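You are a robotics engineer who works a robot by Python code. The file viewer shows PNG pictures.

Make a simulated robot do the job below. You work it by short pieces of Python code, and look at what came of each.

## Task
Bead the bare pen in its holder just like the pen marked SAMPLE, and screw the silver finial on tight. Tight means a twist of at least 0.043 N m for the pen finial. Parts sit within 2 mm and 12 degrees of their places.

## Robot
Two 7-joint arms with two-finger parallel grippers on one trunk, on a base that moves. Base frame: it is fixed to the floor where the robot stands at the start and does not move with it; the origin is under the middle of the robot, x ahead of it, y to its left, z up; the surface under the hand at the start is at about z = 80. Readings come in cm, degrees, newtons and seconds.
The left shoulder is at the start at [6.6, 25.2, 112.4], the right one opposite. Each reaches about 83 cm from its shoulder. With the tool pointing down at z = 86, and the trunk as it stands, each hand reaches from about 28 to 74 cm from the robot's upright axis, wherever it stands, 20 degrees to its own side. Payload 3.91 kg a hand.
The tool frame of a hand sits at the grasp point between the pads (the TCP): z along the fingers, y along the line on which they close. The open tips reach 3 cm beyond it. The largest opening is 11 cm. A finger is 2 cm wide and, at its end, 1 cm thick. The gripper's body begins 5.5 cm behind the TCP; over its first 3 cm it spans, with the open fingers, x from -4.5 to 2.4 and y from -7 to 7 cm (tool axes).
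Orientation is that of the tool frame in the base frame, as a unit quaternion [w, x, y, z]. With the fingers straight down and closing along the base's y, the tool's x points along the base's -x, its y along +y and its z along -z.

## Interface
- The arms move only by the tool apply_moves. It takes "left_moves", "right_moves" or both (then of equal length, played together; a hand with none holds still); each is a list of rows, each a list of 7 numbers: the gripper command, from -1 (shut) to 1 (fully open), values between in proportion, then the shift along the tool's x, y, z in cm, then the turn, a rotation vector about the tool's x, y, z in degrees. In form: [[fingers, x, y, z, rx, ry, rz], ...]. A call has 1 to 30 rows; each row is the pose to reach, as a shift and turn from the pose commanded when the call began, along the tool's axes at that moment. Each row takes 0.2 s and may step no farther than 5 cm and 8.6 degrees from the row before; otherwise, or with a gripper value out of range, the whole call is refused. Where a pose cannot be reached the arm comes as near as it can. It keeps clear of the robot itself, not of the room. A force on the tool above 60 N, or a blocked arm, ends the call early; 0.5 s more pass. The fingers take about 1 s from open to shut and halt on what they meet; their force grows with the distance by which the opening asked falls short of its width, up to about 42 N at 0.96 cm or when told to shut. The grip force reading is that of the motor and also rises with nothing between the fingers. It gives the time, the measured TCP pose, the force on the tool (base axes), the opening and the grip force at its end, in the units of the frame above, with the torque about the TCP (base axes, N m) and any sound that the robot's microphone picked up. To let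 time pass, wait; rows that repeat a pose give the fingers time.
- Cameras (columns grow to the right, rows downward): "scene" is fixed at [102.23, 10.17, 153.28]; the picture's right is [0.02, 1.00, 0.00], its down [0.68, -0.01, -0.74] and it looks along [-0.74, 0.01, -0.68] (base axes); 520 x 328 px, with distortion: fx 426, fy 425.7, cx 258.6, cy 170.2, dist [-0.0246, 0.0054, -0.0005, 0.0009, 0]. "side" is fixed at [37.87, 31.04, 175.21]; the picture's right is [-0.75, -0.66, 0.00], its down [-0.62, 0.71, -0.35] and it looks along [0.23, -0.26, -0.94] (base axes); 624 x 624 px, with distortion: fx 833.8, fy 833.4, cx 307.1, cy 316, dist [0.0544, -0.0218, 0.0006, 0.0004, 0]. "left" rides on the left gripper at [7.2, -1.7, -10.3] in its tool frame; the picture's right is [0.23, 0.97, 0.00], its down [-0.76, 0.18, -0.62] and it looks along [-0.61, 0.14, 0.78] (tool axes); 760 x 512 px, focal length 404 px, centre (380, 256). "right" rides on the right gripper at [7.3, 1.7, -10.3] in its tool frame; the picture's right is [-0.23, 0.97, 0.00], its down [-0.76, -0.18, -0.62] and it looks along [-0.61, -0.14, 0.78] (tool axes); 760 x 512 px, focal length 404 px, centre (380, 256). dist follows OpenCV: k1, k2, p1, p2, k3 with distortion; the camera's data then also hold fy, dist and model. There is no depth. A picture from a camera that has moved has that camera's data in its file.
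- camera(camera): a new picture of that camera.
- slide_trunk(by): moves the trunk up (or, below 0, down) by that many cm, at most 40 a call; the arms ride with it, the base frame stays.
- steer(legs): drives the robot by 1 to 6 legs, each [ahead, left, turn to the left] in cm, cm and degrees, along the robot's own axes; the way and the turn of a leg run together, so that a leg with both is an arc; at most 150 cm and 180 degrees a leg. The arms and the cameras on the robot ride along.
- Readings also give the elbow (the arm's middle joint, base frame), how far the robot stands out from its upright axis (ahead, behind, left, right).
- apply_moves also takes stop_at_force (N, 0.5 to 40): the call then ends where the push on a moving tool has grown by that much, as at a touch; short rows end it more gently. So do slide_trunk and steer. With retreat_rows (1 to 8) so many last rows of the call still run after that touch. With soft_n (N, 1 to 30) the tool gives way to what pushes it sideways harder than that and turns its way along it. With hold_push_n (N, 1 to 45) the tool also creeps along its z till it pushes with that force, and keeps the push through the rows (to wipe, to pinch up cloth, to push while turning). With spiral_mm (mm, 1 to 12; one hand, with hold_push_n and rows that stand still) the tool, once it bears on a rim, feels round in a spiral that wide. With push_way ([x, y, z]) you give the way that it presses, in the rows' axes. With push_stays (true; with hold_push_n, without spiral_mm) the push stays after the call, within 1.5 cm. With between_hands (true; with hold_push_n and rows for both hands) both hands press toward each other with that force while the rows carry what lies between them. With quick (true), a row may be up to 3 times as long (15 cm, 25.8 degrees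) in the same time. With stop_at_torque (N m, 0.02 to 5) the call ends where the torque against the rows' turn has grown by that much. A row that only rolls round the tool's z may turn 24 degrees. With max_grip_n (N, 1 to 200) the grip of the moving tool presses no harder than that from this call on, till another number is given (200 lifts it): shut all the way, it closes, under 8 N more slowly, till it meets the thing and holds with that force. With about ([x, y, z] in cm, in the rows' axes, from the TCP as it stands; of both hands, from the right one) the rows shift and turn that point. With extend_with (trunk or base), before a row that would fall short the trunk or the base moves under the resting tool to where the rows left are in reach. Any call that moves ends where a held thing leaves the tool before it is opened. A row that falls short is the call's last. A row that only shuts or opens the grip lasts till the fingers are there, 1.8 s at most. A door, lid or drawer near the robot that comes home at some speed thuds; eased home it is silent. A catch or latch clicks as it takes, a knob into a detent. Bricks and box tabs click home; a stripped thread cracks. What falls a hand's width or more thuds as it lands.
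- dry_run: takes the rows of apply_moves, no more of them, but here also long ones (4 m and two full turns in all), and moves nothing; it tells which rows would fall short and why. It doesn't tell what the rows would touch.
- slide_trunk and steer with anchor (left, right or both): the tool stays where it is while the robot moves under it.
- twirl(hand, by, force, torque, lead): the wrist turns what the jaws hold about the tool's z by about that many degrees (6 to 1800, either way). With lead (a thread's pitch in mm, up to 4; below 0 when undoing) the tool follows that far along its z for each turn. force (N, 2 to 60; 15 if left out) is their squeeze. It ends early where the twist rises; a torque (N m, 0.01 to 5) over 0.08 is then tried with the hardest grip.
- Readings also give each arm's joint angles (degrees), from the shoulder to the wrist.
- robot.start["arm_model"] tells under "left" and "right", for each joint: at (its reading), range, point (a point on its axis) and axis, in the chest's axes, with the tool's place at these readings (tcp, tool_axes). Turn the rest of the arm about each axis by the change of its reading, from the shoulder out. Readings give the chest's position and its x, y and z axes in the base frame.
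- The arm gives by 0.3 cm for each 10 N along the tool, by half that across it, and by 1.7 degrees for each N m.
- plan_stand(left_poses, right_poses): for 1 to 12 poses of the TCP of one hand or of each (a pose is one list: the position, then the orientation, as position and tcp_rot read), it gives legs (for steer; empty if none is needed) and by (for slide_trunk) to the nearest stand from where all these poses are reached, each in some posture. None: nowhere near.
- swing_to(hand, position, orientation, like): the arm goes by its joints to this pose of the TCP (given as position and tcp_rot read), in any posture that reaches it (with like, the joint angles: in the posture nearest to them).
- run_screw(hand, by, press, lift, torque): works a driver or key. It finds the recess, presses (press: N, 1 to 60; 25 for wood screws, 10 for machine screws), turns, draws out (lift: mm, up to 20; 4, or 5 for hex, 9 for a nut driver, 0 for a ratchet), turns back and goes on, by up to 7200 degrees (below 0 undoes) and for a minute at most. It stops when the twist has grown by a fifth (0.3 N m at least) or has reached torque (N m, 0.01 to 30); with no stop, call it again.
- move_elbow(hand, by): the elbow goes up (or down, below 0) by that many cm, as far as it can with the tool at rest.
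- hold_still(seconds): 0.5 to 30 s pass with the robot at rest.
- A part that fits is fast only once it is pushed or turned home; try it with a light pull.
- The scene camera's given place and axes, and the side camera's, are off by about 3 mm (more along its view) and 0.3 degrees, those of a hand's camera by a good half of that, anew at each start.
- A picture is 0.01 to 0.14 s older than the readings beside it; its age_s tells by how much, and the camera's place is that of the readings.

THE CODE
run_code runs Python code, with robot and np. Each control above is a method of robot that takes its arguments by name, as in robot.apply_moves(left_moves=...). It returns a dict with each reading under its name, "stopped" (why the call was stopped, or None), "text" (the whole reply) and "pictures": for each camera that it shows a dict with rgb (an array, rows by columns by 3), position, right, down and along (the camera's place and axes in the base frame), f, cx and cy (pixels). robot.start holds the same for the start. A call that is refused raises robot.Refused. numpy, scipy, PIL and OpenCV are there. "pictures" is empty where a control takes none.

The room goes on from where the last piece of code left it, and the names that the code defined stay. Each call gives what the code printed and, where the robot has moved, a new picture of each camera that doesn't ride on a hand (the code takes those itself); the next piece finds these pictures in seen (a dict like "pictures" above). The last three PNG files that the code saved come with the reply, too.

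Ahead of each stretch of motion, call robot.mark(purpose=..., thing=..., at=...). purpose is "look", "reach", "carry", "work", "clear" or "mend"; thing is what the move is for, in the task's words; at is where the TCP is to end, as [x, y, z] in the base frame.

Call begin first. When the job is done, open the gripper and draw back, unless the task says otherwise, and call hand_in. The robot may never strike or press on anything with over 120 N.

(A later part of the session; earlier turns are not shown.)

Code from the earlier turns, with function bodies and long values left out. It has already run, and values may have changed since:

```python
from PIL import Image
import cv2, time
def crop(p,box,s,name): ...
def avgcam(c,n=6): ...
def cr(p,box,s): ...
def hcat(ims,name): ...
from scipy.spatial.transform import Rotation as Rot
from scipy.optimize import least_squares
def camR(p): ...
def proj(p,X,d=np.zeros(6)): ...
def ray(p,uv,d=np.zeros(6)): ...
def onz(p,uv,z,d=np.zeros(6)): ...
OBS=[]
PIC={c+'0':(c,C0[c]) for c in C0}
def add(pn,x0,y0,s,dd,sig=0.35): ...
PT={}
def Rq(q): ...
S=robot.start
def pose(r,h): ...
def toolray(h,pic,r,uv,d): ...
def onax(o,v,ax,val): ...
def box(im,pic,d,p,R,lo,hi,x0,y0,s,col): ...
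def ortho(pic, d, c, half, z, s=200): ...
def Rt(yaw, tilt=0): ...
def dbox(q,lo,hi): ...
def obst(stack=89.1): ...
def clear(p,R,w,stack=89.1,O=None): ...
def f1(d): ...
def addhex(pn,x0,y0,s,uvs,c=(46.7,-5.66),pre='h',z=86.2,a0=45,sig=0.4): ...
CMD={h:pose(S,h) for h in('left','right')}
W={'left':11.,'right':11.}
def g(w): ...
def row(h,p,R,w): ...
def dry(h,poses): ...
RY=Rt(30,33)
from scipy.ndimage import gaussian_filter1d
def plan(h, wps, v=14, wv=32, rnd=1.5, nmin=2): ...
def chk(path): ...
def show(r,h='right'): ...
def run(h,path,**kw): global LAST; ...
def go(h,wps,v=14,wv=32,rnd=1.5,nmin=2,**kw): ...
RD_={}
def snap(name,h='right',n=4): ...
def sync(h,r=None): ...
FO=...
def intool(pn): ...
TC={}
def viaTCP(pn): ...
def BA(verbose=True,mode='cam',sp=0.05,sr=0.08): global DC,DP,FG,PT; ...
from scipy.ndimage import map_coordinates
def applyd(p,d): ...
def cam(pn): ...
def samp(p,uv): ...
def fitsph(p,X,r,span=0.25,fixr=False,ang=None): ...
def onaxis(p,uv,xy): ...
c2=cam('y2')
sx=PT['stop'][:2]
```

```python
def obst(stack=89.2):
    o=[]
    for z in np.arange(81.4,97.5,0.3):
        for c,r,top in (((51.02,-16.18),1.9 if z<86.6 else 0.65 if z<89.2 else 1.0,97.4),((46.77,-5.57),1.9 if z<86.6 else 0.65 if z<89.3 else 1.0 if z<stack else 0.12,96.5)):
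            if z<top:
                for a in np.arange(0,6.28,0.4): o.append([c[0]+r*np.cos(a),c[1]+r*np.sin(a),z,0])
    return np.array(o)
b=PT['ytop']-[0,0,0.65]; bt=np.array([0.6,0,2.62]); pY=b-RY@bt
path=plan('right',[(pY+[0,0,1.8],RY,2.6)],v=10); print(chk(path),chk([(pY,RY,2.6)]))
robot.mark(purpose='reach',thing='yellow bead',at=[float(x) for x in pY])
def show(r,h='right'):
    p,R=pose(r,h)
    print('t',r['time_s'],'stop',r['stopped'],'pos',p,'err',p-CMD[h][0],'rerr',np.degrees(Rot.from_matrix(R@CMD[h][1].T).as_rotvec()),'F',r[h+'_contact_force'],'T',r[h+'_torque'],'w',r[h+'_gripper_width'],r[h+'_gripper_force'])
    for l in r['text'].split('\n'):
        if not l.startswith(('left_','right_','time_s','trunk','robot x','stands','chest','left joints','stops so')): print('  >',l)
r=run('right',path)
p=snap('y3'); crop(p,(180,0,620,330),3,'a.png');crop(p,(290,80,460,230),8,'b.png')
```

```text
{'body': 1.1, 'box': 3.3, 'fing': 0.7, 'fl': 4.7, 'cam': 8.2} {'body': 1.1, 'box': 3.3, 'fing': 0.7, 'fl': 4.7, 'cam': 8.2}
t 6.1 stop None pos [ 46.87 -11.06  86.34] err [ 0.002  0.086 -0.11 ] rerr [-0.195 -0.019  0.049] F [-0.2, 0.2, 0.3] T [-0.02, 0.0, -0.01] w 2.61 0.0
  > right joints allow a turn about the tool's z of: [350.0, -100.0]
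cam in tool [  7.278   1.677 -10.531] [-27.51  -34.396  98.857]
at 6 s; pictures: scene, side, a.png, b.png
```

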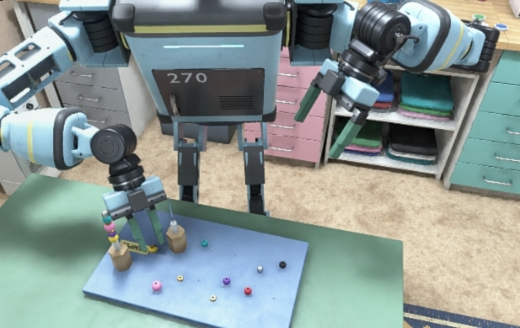

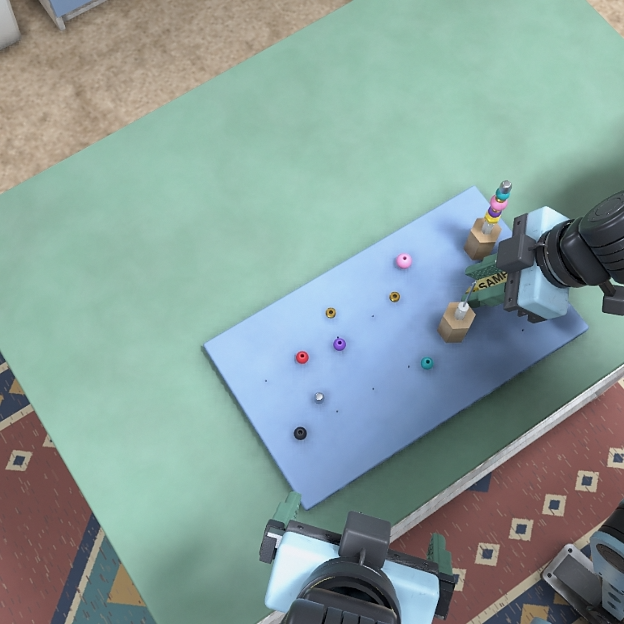

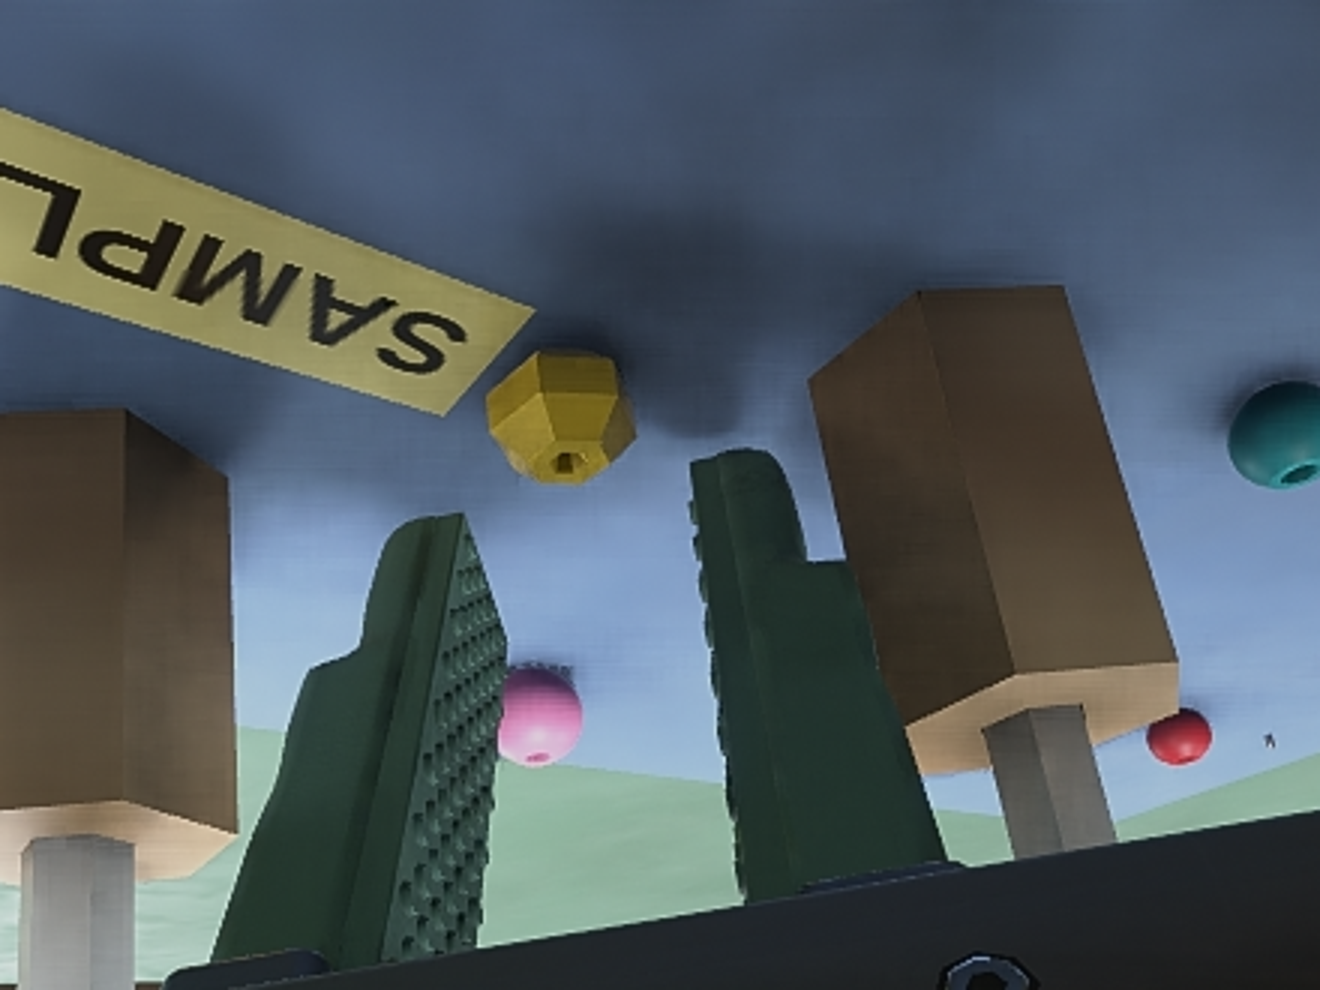

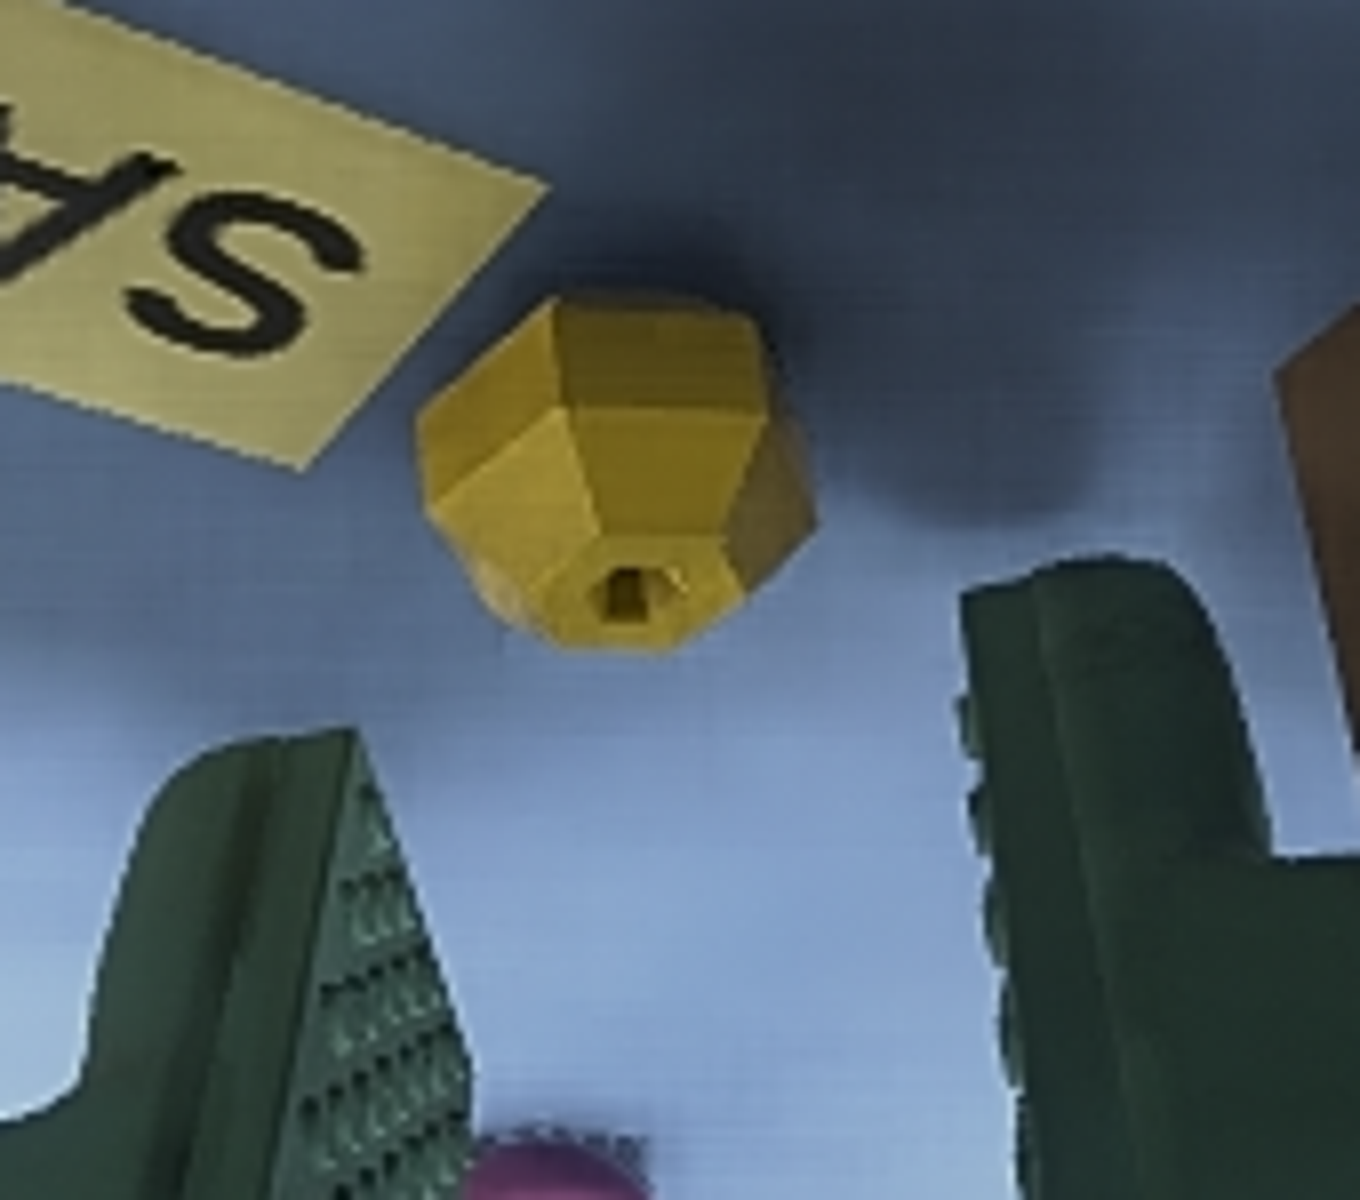

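```python
add('y3',180,0,3,dict(h3=(1016,676),h2=(1177,660),h4=(903,727),hb3=(919,291),hb2=(1063,285),hb4=(808,380),sa=(124,800),sb=(238,832),sba=(127,409),sbb=(229,478),d6=(1270,741)),0.35)
add('y3',290,80,8,dict(ytop=(635,594),l3=(553,186),l4=(303,473),ya=(566,408),yb=(767,415)),0.25)
add('y2',190,0,5,dict(sa=(331,485),sb=(461,593),sc=(125,493),sd=(73,610),sba=(322,82),sbb=(440,211),sbc=(126,83),l4=(710,116)),0.3)
add('y2',400,0,5,dict(hb4=(109,72)),0.3)
add('y1',420,35,7,dict(hb4=(377,288),hb3=(416,147),hb2=(551,82),l3=(87,297),l4=(56,464)),0.3)
add('right0',385-1145/8,125,8,dict(sa=(1341,165),sb=(1466,247),sc=(1201,236),sba=(1322,12)),0.3)
TC['right']['position']=np.array([7.28,1.66,-10.45]);TC['left']['position']=np.array([7.27,-1.71,-10.25])
def viaTCP(pn):
    h,p=PIC[pn]
    if h not in TC: return p
    q=dict(p); t,R2=pose(RD_[pn][0],h); R=Rot.from_matrix([camR(p)@camR(TC[h]).T,R2,R2]).mean().as_matrix()
    q['position']=t+R@TC[h]['position']; q['right'],q['down'],q['along']=(R@camR(TC[h])).T; return q
RAD=dict(teal=.74,purple=.74,red=.735,pink=.945,black=.735)
def autosph(pn,names,sig=0.2):
    c=cam(pn)
    for n in names:
        Y,uv,rr,e=fitsph(c,PT[n],RAD[n])
        if abs(rr-RAD[n])<0.045 and e<0.02:
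            OBS[:]=[o for o in OBS if not(o[0]==pn and o[1]==n)]; OBS.append((pn,n,uv,sig))
        else: print('skip',pn,n,rr,e)
for pn in ('y2','y1','right0','side0','l2'): autosph(pn,['teal','purple','red','black'])
autosph('y3',['teal','red','pink','black'])
BA(mode='tcp',sp=0.03,sr=0.06)
def vtool(pn):
    h=PIC[pn][0]; c=cam(pn); t=applyd(TC[h],DC[h]); R=camR(c)@camR(t).T; return c['position']-R@t['position'],R
q,R=vtool('y3'); b=PT['ytop']-[0,0,0.65]; print(q,R.T@(b-q),'move',b-R@bt-q)
for k in ('hb2','hb3','hb4','sba','sbb','l4','ya','yb'):print(k,PT[k])
print(np.degrees(np.arctan2(*(PT['yb']-PT['ya'])[[1,0]])))
```

```text
skip y3 pink 1.0018488778546333 0.023179863523868194
tcp cost 105.68143612035007 rms 0.8657512494534239 max 11.77339263223595 FG [2.881 0.948 0.064]
scene [-0.02  -0.378  0.318  0.125  0.061  0.082]
side [ 0.247 -0.002 -0.06   0.084 -0.092  0.028]
left [ 0.128  0.086  0.135  0.083 -0.058  0.062]
right [ 0.092  0.068  0.229 -0.149  0.014  0.056]
  l2 [ 0.018  0.021 -0.001 -0.048  0.017  0.079]
  left0 [-0.006 -0.009 -0.012  0.066 -0.024 -0.035]
  right0 [-0.009  0.015  0.033 -0.069 -0.048 -0.002]
  y1 [ 0.052 -0.018 -0.004  0.023  0.026 -0.032]
  y2 [ 0.007  0.041 -0.002 -0.017 -0.056  0.121]
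  y3 [-0.022 -0.059 -0.024  0.05   0.122 -0.016]
d1 [ 40.501 -10.982  81.681]
d5 [55.03  -0.655 81.728]
d6 [59.246 13.746 81.755]
fin [53.114 11.331 82.232]
l1 [ 46.66  -18.564  81.702]
l3 [ 46.558 -11.23   81.629]
pink [56.586 -8.428 82.474]
purple [55.589  4.851 82.234]
rodb [46.776 -5.544 89.332]
rodt [46.734 -5.558 96.504]
sp1 [54.567 -4.259 81.842]
sp2 [59.02   2.394 81.87 ]
teal [46.409 -0.108 82.207]
ytop [ 47.676 -10.654  82.867]
[ 46.823 -11.064  86.283] [ 1.416 -0.067  3.927] move [ 0.056 -0.047 -1.54 ]
hb2 [45.017 -5.031 81.566]
hb3 [45.495 -6.766 81.535]
hb4 [47.197 -7.355 81.598]
sba [ 49.244 -15.635  81.564]
sbb [ 50.553 -14.374  81.565]
l4 [ 48.757 -11.833  81.587]
ya [53.132 -8.762 77.59 ]
yb [51.281 -8.166 78.936]
162.16904986680092
at 6 s; pictures: none, as the robot has not moved
```

```python
OBS[:]=[o for o in OBS if o[1] not in('ya','yb')]
def resid(th=1.8):
    for pn,n,uv,s in OBS:
        e=proj(cam(pn),PT[n])-uv
        if abs(e).max()/s>th: print(pn,n,uv,e)
resid()
im=np.array(cr(PIC['y3'][1],(0,0,760,330),2))
for n in PT:
    uv=proj(cam('y3'),PT[n])*2; cv2.circle(im,tuple(np.round(uv).astype(int)),2,(255,255,255),-1); cv2.putText(im,n,tuple(uv.astype(int)+4),0,0.45,(255,255,255))
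Image.fromarray(im).save('a.png')
```

```text
scene0 rodt [168.167 198.417] [ 0.027 -1.29 ]
right0 h4 [497. 104.] [-0.048  0.726]
right0 h5 [512.   116.75] [-0.731 -0.013]
y2 h4 [438.4  91.4] [ 1.051 -1.636]
y1 h4 [485.571  95.286] [ 0.597 -0.126]
y1 rodt [545.286 139.429] [0.613 0.063]
y3 h4 [481.    242.333] [-4.121  0.591]
right0 sc [392.  154.5] [ 0.673 -0.118]
at 6 s; pictures: a.png
```

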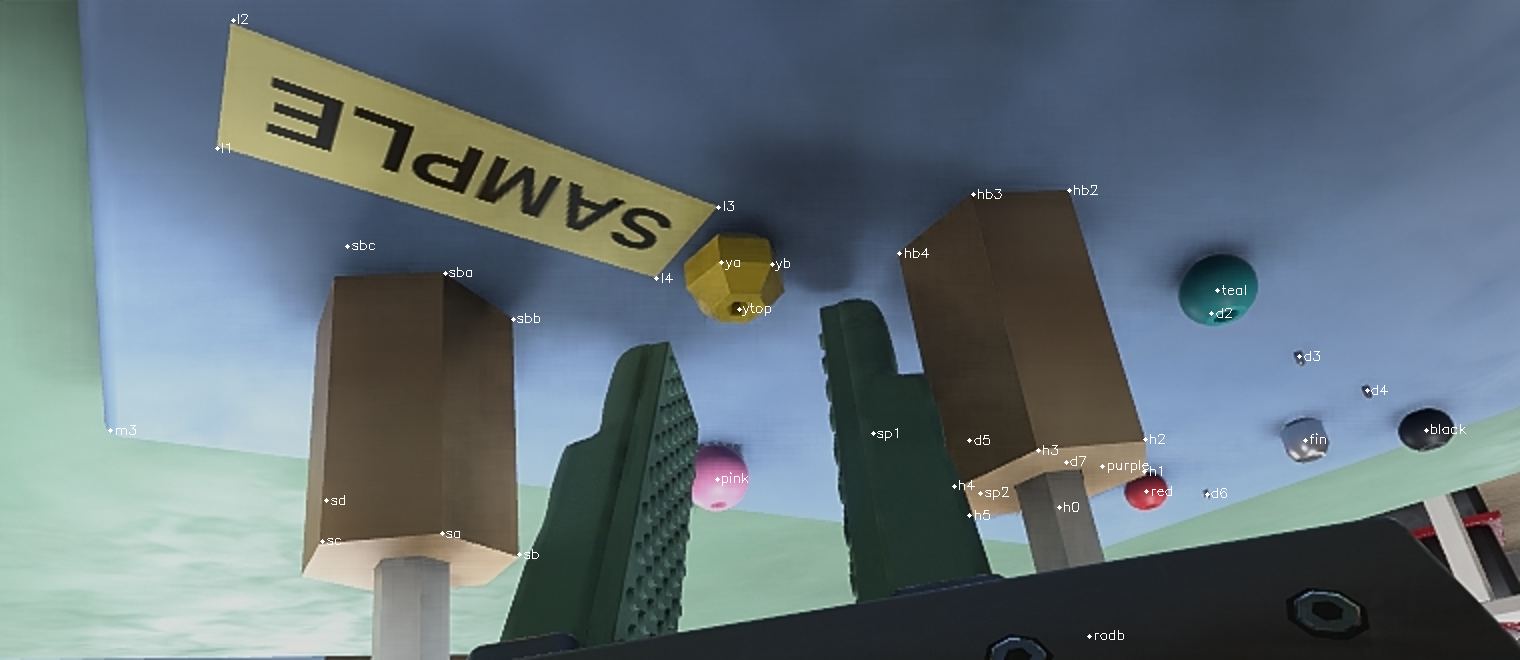

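```python
OBS[:]=[o for o in OBS if not(o[0]=='y3' and o[1]=='h4') and not(o[0]=='scene0' and o[1]=='rodt')]
add('y3',0,0,2,dict(l1=(217.5,145),l2=(230,22),sbc=(334.5,277),sc=(319,541.5),sd=(302,572),d3=(1300,357),d4=(1367,391),fin=(1305,440)),0.5)
for f in (402,406,404):
    for pn in PIC:
        if PIC[pn][0]=='right': PIC[pn][1]['f']=f
    TC['right']['f']=f
    print('f',f); BA(mode='tcp',sp=0.03,sr=0.06)
    q,R=vtool('y3'); b=PT['ytop']-[0,0,0.65]; print(q,R.T@(b-q),'move',b-R@bt-q)
resid()
A=onz(cam('y3'),np.array([290+566/8,80+408/8]),b[2]+.25);B=onz(cam('y3'),np.array([290+767/8,80+415/8]),b[2]+.25);print(np.degrees(np.arctan2(*(B-A)[[1,0]])),np.linalg.norm(B-A))
```

```text
f 402
tcp cost 79.20480284347613 rms 0.6121226401249155 max 2.592435808691107 FG [2.843 0.948 0.063]
scene [-0.024 -0.337  0.238  0.169  0.059  0.04 ]
side [ 0.256 -0.013 -0.169  0.083 -0.105  0.02 ]
left [ 0.126  0.109  0.102  0.08  -0.05   0.066]
right [ 0.116  0.073  0.277 -0.215 -0.064  0.03 ]
  l2 [ 0.017  0.022 -0.003 -0.049  0.018  0.083]
  left0 [-0.004 -0.01  -0.017  0.07  -0.022 -0.035]
  right0 [-0.007  0.014  0.052 -0.07  -0.045  0.003]
  y1 [ 0.057 -0.015  0.003  0.016  0.023 -0.032]
  y2 [ 0.006  0.053 -0.007 -0.016 -0.062  0.133]
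  y3 [-0.02  -0.063 -0.03   0.039  0.098 -0.032]
d1 [ 40.501 -10.994  81.688]
d5 [55.043 -0.654 81.743]
d6 [59.253 13.763 81.785]
fin [53.118 11.342 82.259]
l1 [ 46.673 -18.58   81.654]
l3 [ 46.553 -11.239  81.65 ]
pink [56.609 -8.443 82.483]
purple [55.598  4.861 82.257]
rodb [46.777 -5.548 89.362]
rodt [46.727 -5.564 96.549]
sp1 [54.582 -4.263 81.853]
sp2 [59.037  2.4   81.891]
teal [46.411 -0.106 82.221]
ytop [ 47.675 -10.663  82.886]
[ 46.819 -11.07   86.283] [ 1.405 -0.07   3.912] move [ 0.059 -0.05  -1.522]
f 406
tcp cost 74.45742122924759 rms 0.5923774116886484 max 2.615094724777805 FG [2.917 0.949 0.064]
scene [-0.033 -0.264  0.41   0.176  0.058  0.098]
side [ 0.285 -0.012  0.042  0.074 -0.102  0.032]
left [ 0.131  0.065  0.171  0.091 -0.068  0.048]
right [ 0.074  0.065  0.186 -0.077  0.075  0.056]
  l2 [ 0.018  0.019  0.001 -0.046  0.018  0.067]
  left0 [-0.008 -0.01  -0.006  0.067 -0.031 -0.034]
  right0 [-0.014  0.018  0.02  -0.069 -0.045  0.006]
  y1 [ 0.043 -0.018 -0.009  0.027  0.034 -0.021]
  y2 [ 0.006  0.045 -0.005  0.012 -0.056  0.118]
  y3 [-0.012 -0.072 -0.01   0.026  0.136 -0.042]
d1 [ 40.502 -10.981  81.667]
d5 [55.017 -0.664 81.705]
d6 [59.239 13.721 81.707]
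fin [53.111 11.308 82.197]
l1 [ 46.669 -18.545  81.627]
l3 [ 46.557 -11.219  81.611]
pink [56.567 -8.422 82.455]
purple [55.58   4.833 82.201]
rodb [46.773 -5.55  89.308]
rodt [46.72  -5.573 96.479]
sp1 [54.553 -4.262 81.824]
sp2 [59.005  2.381 81.838]
teal [46.406 -0.116 82.184]
ytop [ 47.673 -10.644  82.847]
[ 46.828 -11.047  86.272] [ 1.431 -0.067  3.928] move [ 0.046 -0.055 -1.549]
f 404
tcp cost 74.61861595445818 rms 0.5932778965641049 max 2.5975545522999255 FG [2.879 0.948 0.064]
scene [-0.029 -0.3    0.322  0.173  0.059  0.069]
side [ 0.27  -0.013 -0.066  0.078 -0.103  0.026]
left [ 0.129  0.087  0.136  0.086 -0.059  0.057]
right [ 0.095  0.069  0.231 -0.144  0.005  0.043]
  l2 [ 0.018  0.021 -0.001 -0.048  0.018  0.075]
  left0 [-0.006 -0.01  -0.011  0.068 -0.026 -0.035]
  right0 [-0.01   0.016  0.034 -0.071 -0.046  0.004]
  y1 [ 0.049 -0.017 -0.003  0.021  0.029 -0.027]
  y2 [ 0.006  0.049 -0.006 -0.003 -0.059  0.126]
  y3 [-0.016 -0.068 -0.02   0.033  0.117 -0.036]
d1 [ 40.501 -10.987  81.678]
d5 [55.03  -0.659 81.724]
d6 [59.246 13.742 81.746]
fin [53.115 11.326 82.228]
l1 [ 46.671 -18.563  81.64 ]
l3 [ 46.555 -11.229  81.631]
pink [56.588 -8.433 82.469]
purple [55.589  4.847 82.229]
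rodb [46.775 -5.549 89.335]
rodt [46.723 -5.568 96.515]
sp1 [54.568 -4.263 81.838]
sp2 [59.022  2.39  81.864]
teal [46.408 -0.111 82.203]
ytop [ 47.674 -10.653  82.867]
[ 46.823 -11.058  86.278] [ 1.418 -0.068  3.919] move [ 0.053 -0.052 -1.535]
right0 h4 [497. 104.] [-0.646  1.03 ]
right0 h5 [512.   116.75] [-0.722 -0.009]
y1 rodt [545.286 139.429] [0.59  0.002]
y2 sc [215.   98.6] [-0.547  0.012]
96.55772681792935 0.8959236282269193
at 6 s; pictures: none, as the robot has not moved
```

```python
def rel(d,w=None,R=None,h='right'): return (CMD[h][0]+np.array(d,float),CMD[h][1] if R is None else R,W[h] if w is None else w)
r=go('right',[rel([0.05,-0.05,-1.5])],v=3,stop_at_force=4)
if not r['stopped']:
    r=run('right',[rel([0,0,0],0)],max_grip_n=14)
p=snap('y4'); crop(p,(290,80,460,230),8,'b.png')
```

```text
t 7.4 stop None pos [ 46.89 -11.15  84.89] err [-0.028  0.046 -0.06 ] rerr [-0.195 -0.019  0.049] F [-0.1, -0.4, 0.7] T [0.0, 0.01, 0.0] w 2.61 0.1
  > right joints allow a turn about the tool's z of: [350.0, -100.0]
t 8.6 stop None pos [ 46.89 -11.16  84.89] err [-0.028  0.036 -0.06 ] rerr [-0.195 -0.019  0.049] F [-0.2, 0.2, 0.7] T [0.0, 0.02, -0.02] w 1.58 12.0
  > right joints allow a turn about the tool's z of: [350.0, -100.0]
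cam in tool [  7.233   1.659 -10.43 ] [-27.566 -34.396  98.81 ]
at 9 s; pictures: scene, side, b.png
```

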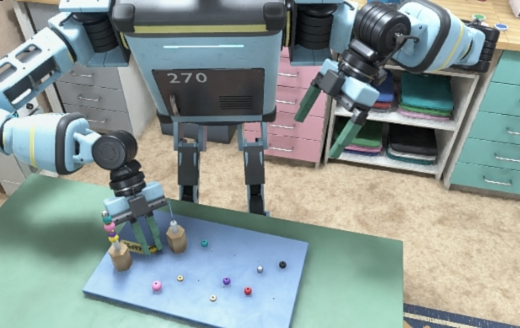

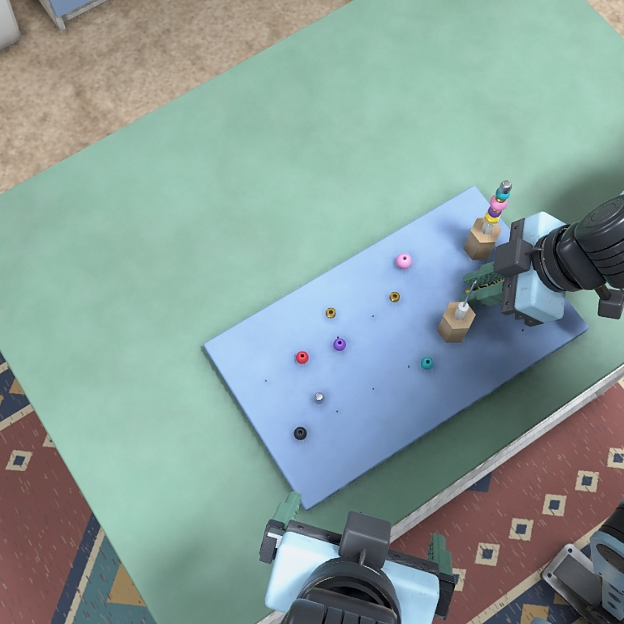

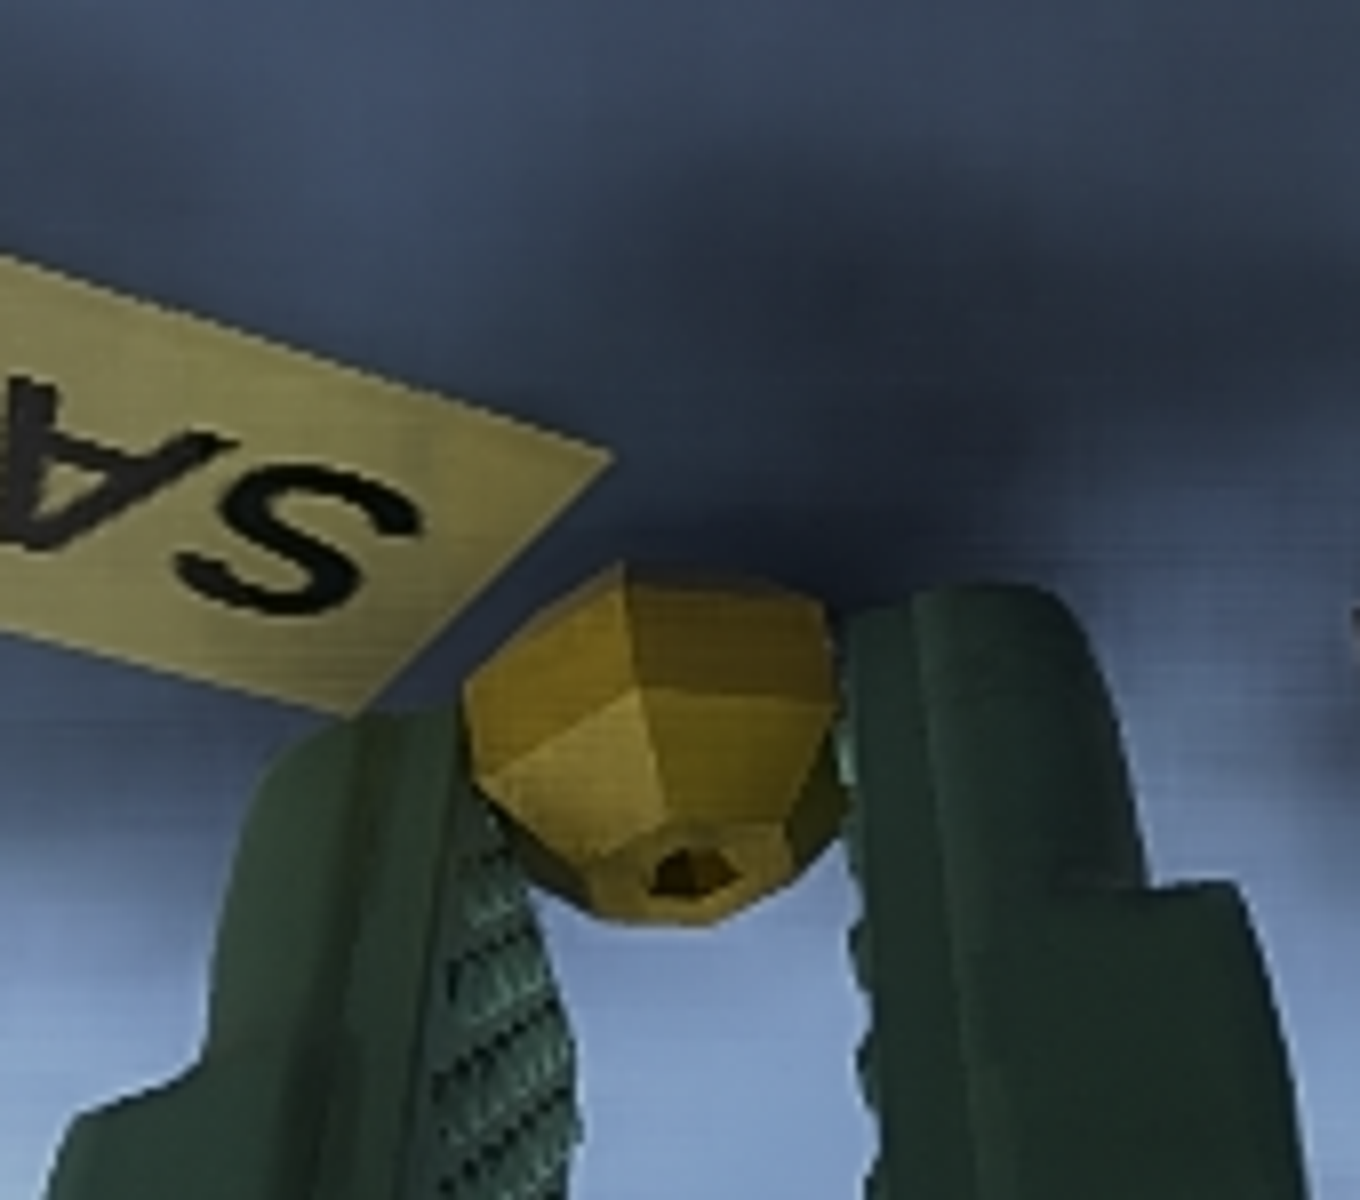

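```python
b0=PT['ytop']-[0,0,0.65]; tgt=PT['rodt']+[0,0,0.65+0.45]; d=tgt-b0
path=plan('right',[rel([0,0,3]),rel([-0.3,0.3,d[2]+0.9]),rel(d+[0,0,0.9]),rel(d)],v=11,rnd=1.0); print(len(path),chk(path)); print(np.array([q[0]-path[-1][0] for q in path]))
robot.mark(purpose='carry',thing='yellow bead',at=[float(x) for x in path[-1][0]-[0,0,7.4]])
r=run('right',path)
p=snap('y5'); crop(p,(290,80,460,230),8,'b.png');crop(p,(0,0,760,330),2,'a.png')
p=snap('l5','left'); crop(p,(240,170,330,300),9,'c.png')
```

```text
13 {'body': 1.1, 'box': 3.3, 'fing': 0.9, 'fl': 4.6, 'cam': 8.2}
[[  0.95   -5.085 -14.73 ]
 [  0.949  -5.083 -13.395]
 [  0.926  -5.06  -11.392]
 [  0.883  -5.017  -9.39 ]
 [  0.837  -4.972  -7.388]
 [  0.792  -4.927  -5.386]
 [  0.747  -4.882  -3.384]
 [  0.701  -4.833  -1.386]
 [  0.626  -4.526   0.346]
 [  0.416  -3.061   0.883]
 [  0.158  -1.16    0.832]
 [  0.036  -0.266   0.399]
 [  0.      0.      0.   ]]
t 11.5 stop None pos [ 45.83  -5.97 100.17] err [-0.138  0.141 -0.178] rerr [-0.195 -0.019  0.049] F [-0.4, 0.6, 0.5] T [-0.01, 0.04, 0.01] w 1.57 11.9
  > right joints allow a turn about the tool's z of: [310.0, -60.0]
cam in tool [  7.25    1.743 -10.526] [-27.541 -34.392  98.753]
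cam in tool [  7.183  -1.678 -10.203] [-32.603 -25.789  73.814]
at 12 s; pictures: scene, side, b.png, a.png, c.png
```

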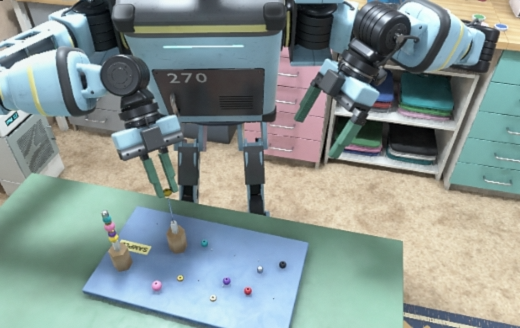

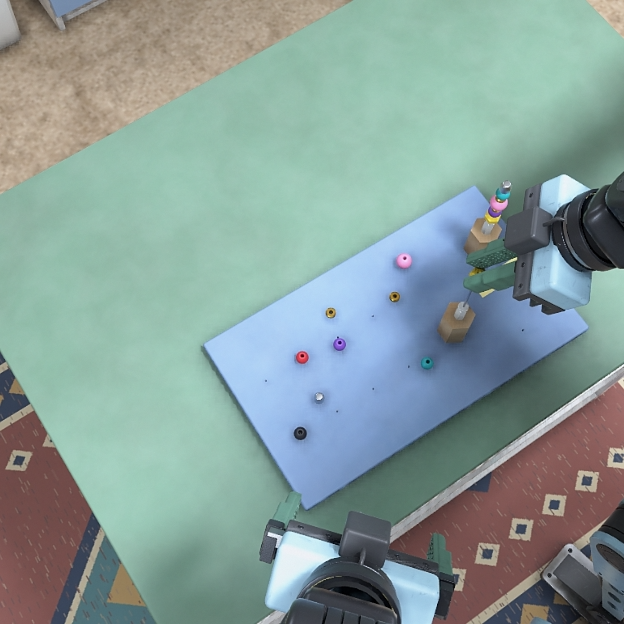

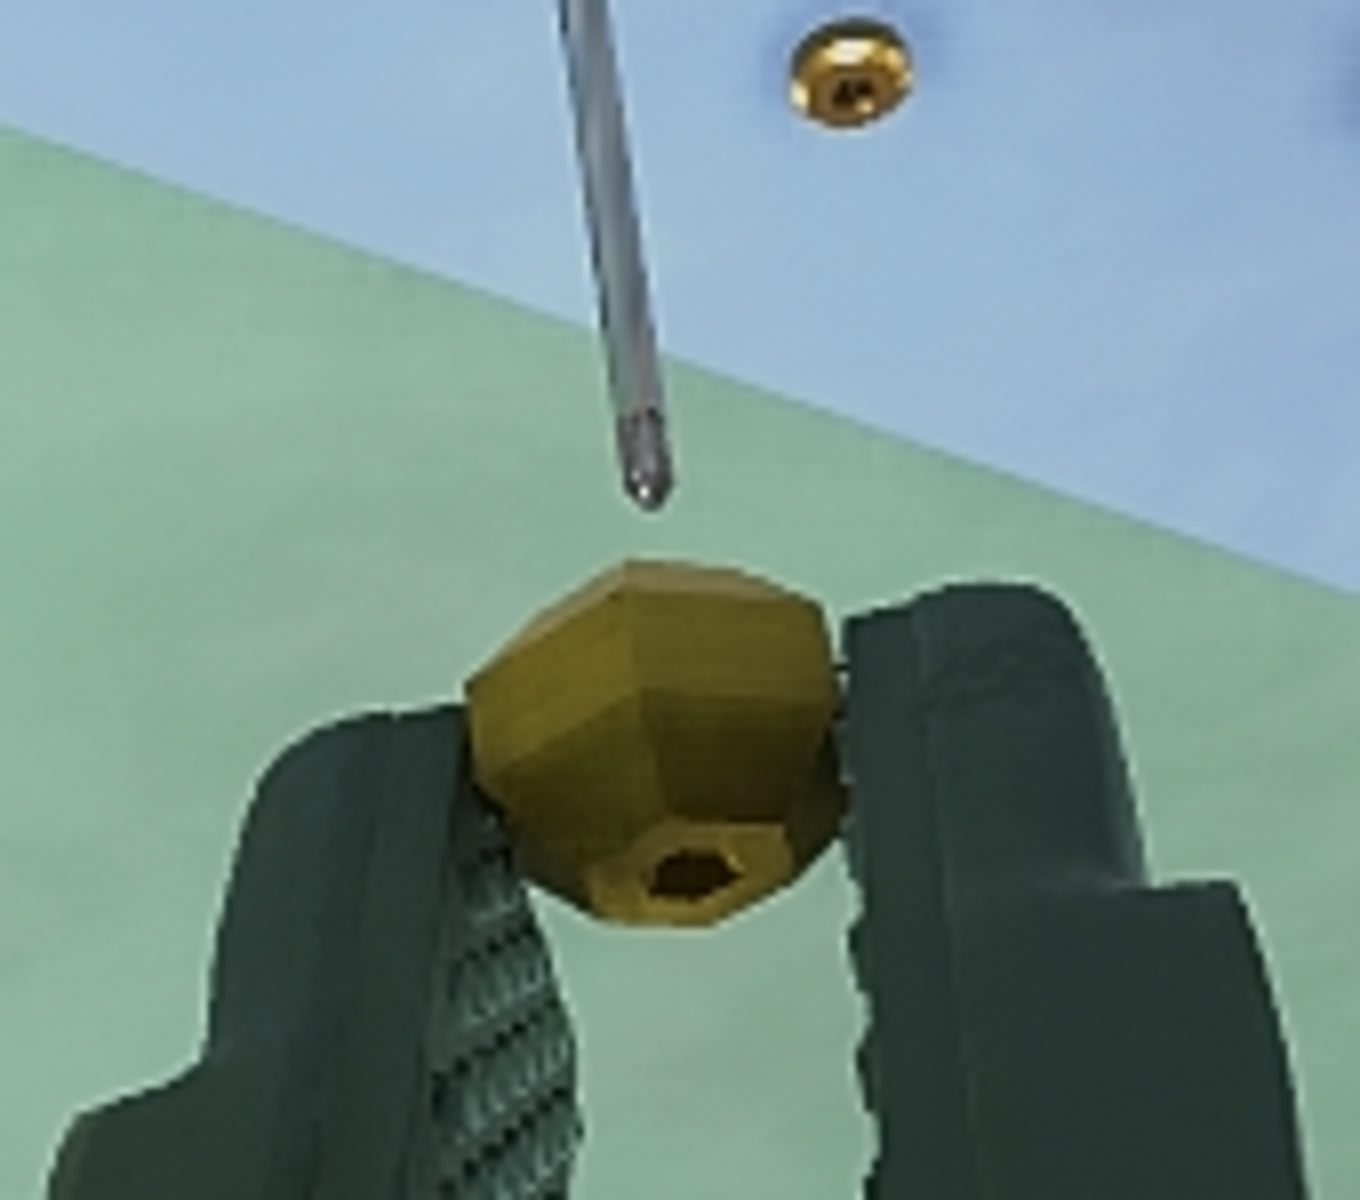

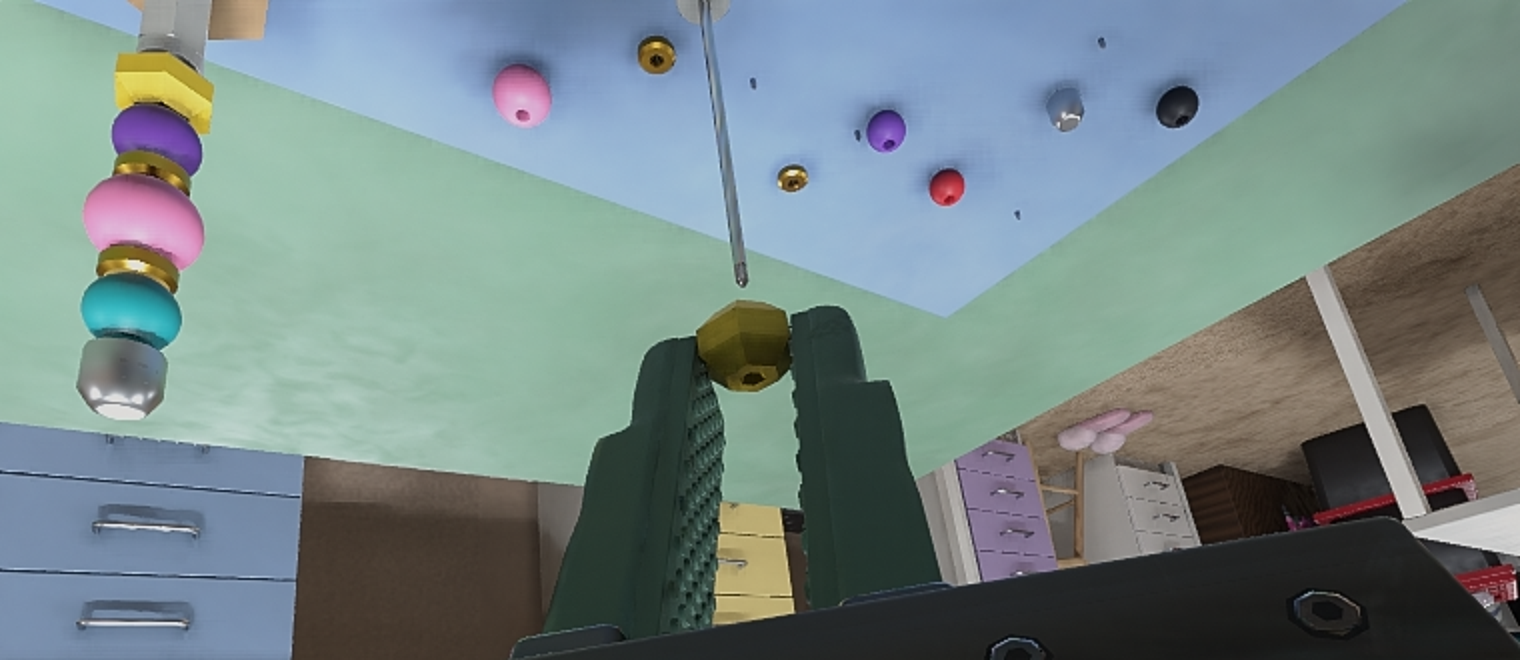

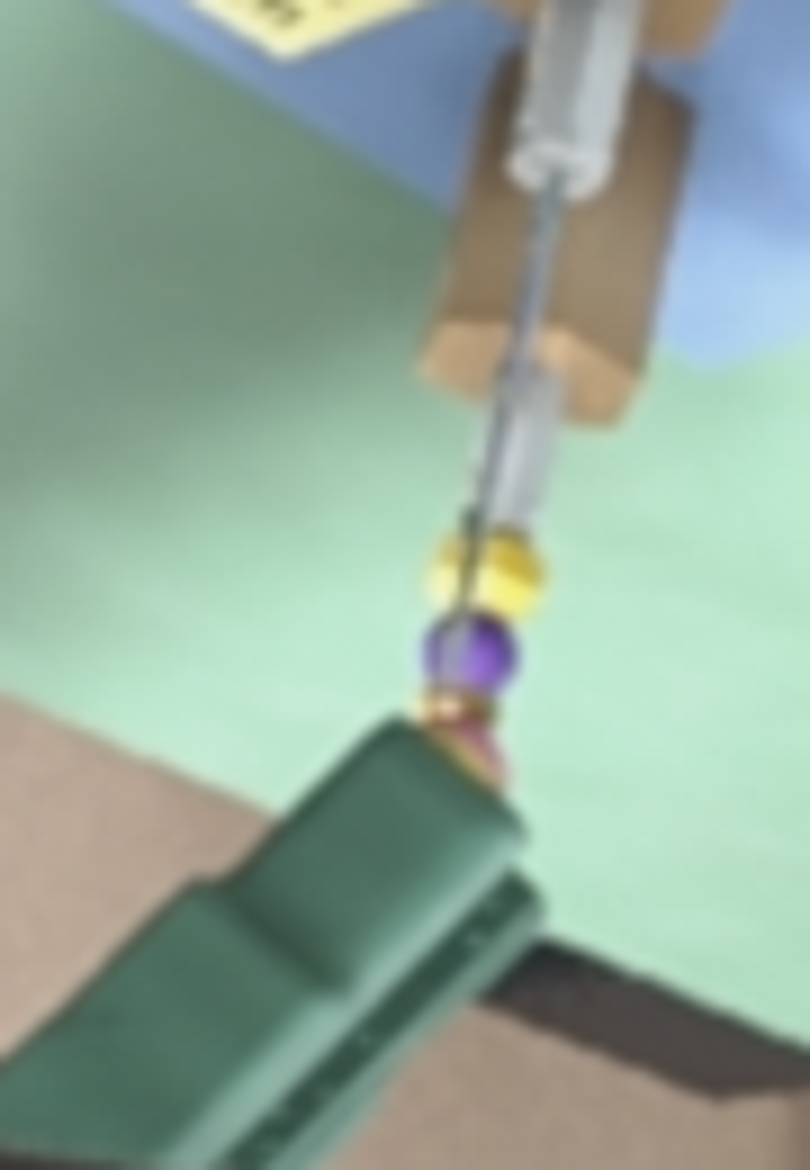

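```python
add('y5',290,80,8,dict(rodt=(651,506),sp2=(851,72)),0.25)
add('y5',0,0,2,dict(sp1=(657,55),d5=(753,83.5),d7=(857.5,134.5),d6=(1018,214.5),d4=(1102,42.5),fin=(1065.5,109)),0.5)
DP['y5']=np.zeros(6)
autosph('y5',['pink','purple','red','black'])
PT.update(spurple=np.array([51.02,-16.15,91.29]),spink=np.array([51.02,-16.15,93.34]),steal=np.array([51.02,-16.15,95.37]));RAD.update(spurple=.745,spink=.945,steal=.745)
for pn in('y2','y5'):autosph(pn,['spurple','spink','steal'])
autosph('l2',['spink','steal'],0.3)
add('l2',240,170,9,dict(rodb=(557,170)),0.3)
add('y4',290,80,8,dict(l3=(615,456),l4=(347,720)),0.25)
autosph('y4',['teal','black'])
FO+=[('right',1.57,1,1,np.array((290+843/8,80+621/8)))]
OBS[:]=[o for o in OBS if not(o[0]=='right0' and o[1] in('h4','h5'))]
BA(mode='tcp',sp=0.04,sr=0.07);resid()
for n in('spurple','spink','steal'):print(PT[n])
# hex bead model in the hand
cor={(0,-1):(625,592),(0,1):(638,688),(1,-1):(826,603),(1,1):(838,708),(-1,-1):(466,684),(-1,1):(476,780),(0,2):(666,822),(1,2):(783,826),(2,2):(794,872),(3,2):(712,927),(4,2):(596,918),(5,2):(580,868),('c',2):(689,873)}
def fithex(c,cor,x0,y0,s,X0,Rb=0.924):
    def pts(x):
        R=Rot.from_rotvec(np.radians(x[3:6])).as_matrix(); o=[]
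        for (k,l) in cor:
            r=0 if k=='c' else x[7] if l==2 else Rb; a=np.radians(210-60*(0 if k=='c' else k)); z=0.65 if l==2 else l*x[6]
            o.append(x[:3]+R@[r*np.cos(a),r*np.sin(a),z])
        return np.array(o)
    uv=np.array(list(cor.values()))/s+[x0,y0]
    so=least_squares(lambda x:(proj(c,pts(x))-uv).ravel(),[*X0,0,0,0,.25,.55]); print('hex',so.x,np.abs(so.fun).max()); return so.x
x4=fithex(cam('y4'),cor,290,80,8,b0); x5=fithex(cam('y5'),cor,290,80,8,tgt)
uvc=np.array([290+689/8,80+873/8]); o,v=ray(cam('y4'),uvc); T4=o+v*np.dot(PT['ytop']-o,v); print('top at grasp',T4,PT['ytop'])
q4,R4=vtool('y4');q5,R5=vtool('y5'); tt=R4.T@(T4-q4); print('top in tool',tt,'now',q5+R5@tt,'rod',PT['rodt'],'vtool',q5)
```

```text
skip y5 pink 0.8903262632783059 0.010121163306446856
skip y5 spink 0.9312306845311306 0.024507373139026956
tcp cost 83.85895952345746 rms 0.6161732480291506 max 5.5463606538635615 FG [2.882 0.949 0.066]
scene [-0.017 -0.28   0.312  0.177  0.061  0.094]
side [ 0.19   0.005 -0.06   0.078 -0.054  0.031]
left [ 0.126  0.094  0.138  0.117 -0.05   0.047]
right [ 0.096  0.077  0.226 -0.118  0.002  0.031]
  l2 [ 0.022  0.021 -0.001 -0.028  0.01   0.073]
  left0 [-0.006 -0.013 -0.014  0.071 -0.021 -0.034]
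  right0 [ 0.009  0.005  0.058 -0.057 -0.068  0.023]
  y1 [ 0.079 -0.021  0.001  0.028 -0.012 -0.031]
  y2 [ 0.024  0.036  0.006  0.026 -0.087  0.134]
  y3 [-0.003 -0.087 -0.019  0.044  0.093 -0.048]
  y4 [-0.001 -0.041  0.025 -0.008  0.062  0.025]
  y5 [-0.089  0.222 -0.093 -0.057  0.027 -0.039]
d1 [ 40.485 -10.987  81.653]
d5 [55.023 -0.659 81.69 ]
d6 [59.242 13.747 81.702]
fin [53.107 11.33  82.186]
l1 [ 46.646 -18.558  81.635]
l3 [ 46.533 -11.227  81.623]
pink [56.576 -8.431 82.437]
purple [55.582  4.851 82.19 ]
rodb [46.757 -5.546 89.319]
rodt [46.733 -5.535 96.496]
sp1 [54.556 -4.257 81.807]
sp2 [59.012  2.39  81.817]
teal [46.394 -0.105 82.179]
ytop [ 47.656 -10.65   82.851]
y1 rodt [545.286 139.429] [0.898 0.137]
y2 sc [215.   98.6] [-0.55   0.015]
[ 50.897 -16.163  91.341]
[ 50.955 -16.159  93.35 ]
[ 50.967 -16.187  95.346]
hex [ 47.806 -10.637  82.164  -1.554   1.248  -1.459   0.24    0.524] 0.7941436917737974
hex [46.773 -5.583 97.727 -1.624  1.175 -1.471  0.24   0.524] 0.794140412449508
top at grasp [ 47.687 -10.674  82.889] [ 47.656 -10.65   82.851]
top in tool [0.294 0.007 2.143] now [46.654 -5.618 98.452] rod [46.733 -5.535 96.496] vtool [ 45.858  -6.081 100.41 ]
at 12 s; pictures: none, as the robot has not moved
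```

```python
for c in('side','scene'): snap(c+'5',c,6)
BA(mode='tcp',sp=0.12,sr=0.12);resid()
for pn in ('right0','y1','y2','y3','y4','y5'):
    q,R=vtool(pn); t,R2=pose(RD_[pn][0],'right'); cm=RD_[pn][1]
    print(pn,q,'vis-read',q-t,np.degrees(Rot.from_matrix(R@R2.T).as_rotvec()),'vis-cmd',None if cm is None else q-cm[0],'campos',cam(pn)['position']-PIC[pn][1]['position'])
def overlay(c,box_,s,segs=(),pts=()):
    im=np.array(cr(c,box_,s)); o=np.array(box_[:2])
    for L,col in segs:
        uv=((proj(c,np.array(L))-o)*s-.5)*16
        cv2.polylines(im,[np.round(uv).astype(np.int32)],False,col,1,cv2.LINE_AA,4)
    for X,col in pts: cv2.circle(im,tuple(np.round((proj(c,X)-o)*s).astype(int)),3,col,-1)
    return Image.fromarray(im)
def fsegs(q,R,w):
    return [([q+R@[x,sy*(w/2+FG[2]),z] for x,z in((FG[1],-2),(FG[1],FG[0]),(-FG[1],FG[0]),(-FG[1],-2))],(255,255,0)) for sy in(1,-1)]
q5,R5=vtool('y5'); sg=fsegs(q5,R5,1.57)+[([PT['rodb'],PT['rodt']],(255,0,0))]
DP['l5']=DP['l2']
hcat([overlay(cam('l5'),(265,180,320,290),9,sg),overlay(cam('side5'),(450,235,505,315),12,sg),overlay(cam('scene5'),(150,170,190,232),15,sg)],'a.png')
```

```text
tcp cost 60.33769151387034 rms 0.49723330772221286 max 2.5500452241271887 FG [2.933 0.948 0.064]
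scene [-0.002 -0.231  0.321  0.165  0.056  0.092]
side [ 0.178 -0.002 -0.002  0.063 -0.061  0.016]
left [ 0.121  0.052  0.188  0.085 -0.032  0.014]
right [ 0.096  0.055  0.274 -0.077 -0.001  0.022]
  l2 [ 0.07   0.014 -0.031  0.017 -0.018  0.084]
  left0 [-0.009 -0.026 -0.027  0.087 -0.018 -0.047]
  right0 [ 0.03   0.027  0.098 -0.057 -0.072  0.016]
  y1 [ 0.139 -0.001 -0.001  0.008 -0.075 -0.07 ]
  y2 [ 0.017  0.035 -0.     0.068 -0.11   0.16 ]
  y3 [-0.017 -0.123 -0.026  0.026  0.096 -0.038]
  y4 [-0.025 -0.087  0.038 -0.037  0.103  0.053]
  y5 [-0.112  0.208 -0.1   -0.055  0.042 -0.03 ]
d1 [ 40.505 -10.988  81.582]
d5 [55.047 -0.655 81.607]
d6 [59.266 13.755 81.613]
fin [53.128 11.337 82.103]
l1 [ 46.673 -18.559  81.553]
l3 [ 46.559 -11.222  81.54 ]
pink [56.603 -8.428 82.352]
purple [55.605  4.856 82.107]
rodb [46.783 -5.539 89.254]
rodt [46.757 -5.537 96.437]
sp1 [54.58  -4.254 81.725]
sp2 [59.039  2.395 81.731]
teal [46.416 -0.099 82.1  ]
ytop [ 47.683 -10.646  82.769]
y2 sa [256.2  97. ] [ 0.566 -0.029]
right0 [ 40.033 -16.547 113.187] vis-read [ 0.093 -0.007 -0.053] [-0.107 -0.038 -0.056] vis-cmd None campos [ 0.368  0.064 -0.237]
y1 [ 40.529 -16.04  111.383] vis-read [0.019 0.12  0.003] [-0.072  0.027 -0.009] vis-cmd [-4.019 -3.482 16.038] campos [ 0.327  0.218 -0.189]
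y2 [ 44.497 -12.486  95.209] vis-read [ 0.007 -0.006  0.019] [ 0.095  0.119 -0.125] vis-cmd [-0.05   0.072 -0.136] campos [ 0.163  0.161 -0.092]
y3 [ 46.801 -11.066  86.228] vis-read [-0.069 -0.006 -0.112] [0.034 0.035 0.104] vis-cmd [-0.067  0.08  -0.222] campos [ 0.217  0.163 -0.204]
y4 [ 46.897 -11.148  84.803] vis-read [ 0.007  0.012 -0.087] [ 0.139 -0.007  0.09 ] vis-cmd [-0.021  0.048 -0.147] campos [ 0.198  0.144 -0.135]
y5 [ 45.853  -6.101 100.396] vis-read [ 0.023 -0.131  0.226] [ 0.033 -0.057  0.067] vis-cmd [-0.115  0.01   0.048] campos [ 0.308 -0.025  0.107]
at 12 s; pictures: a.png
```

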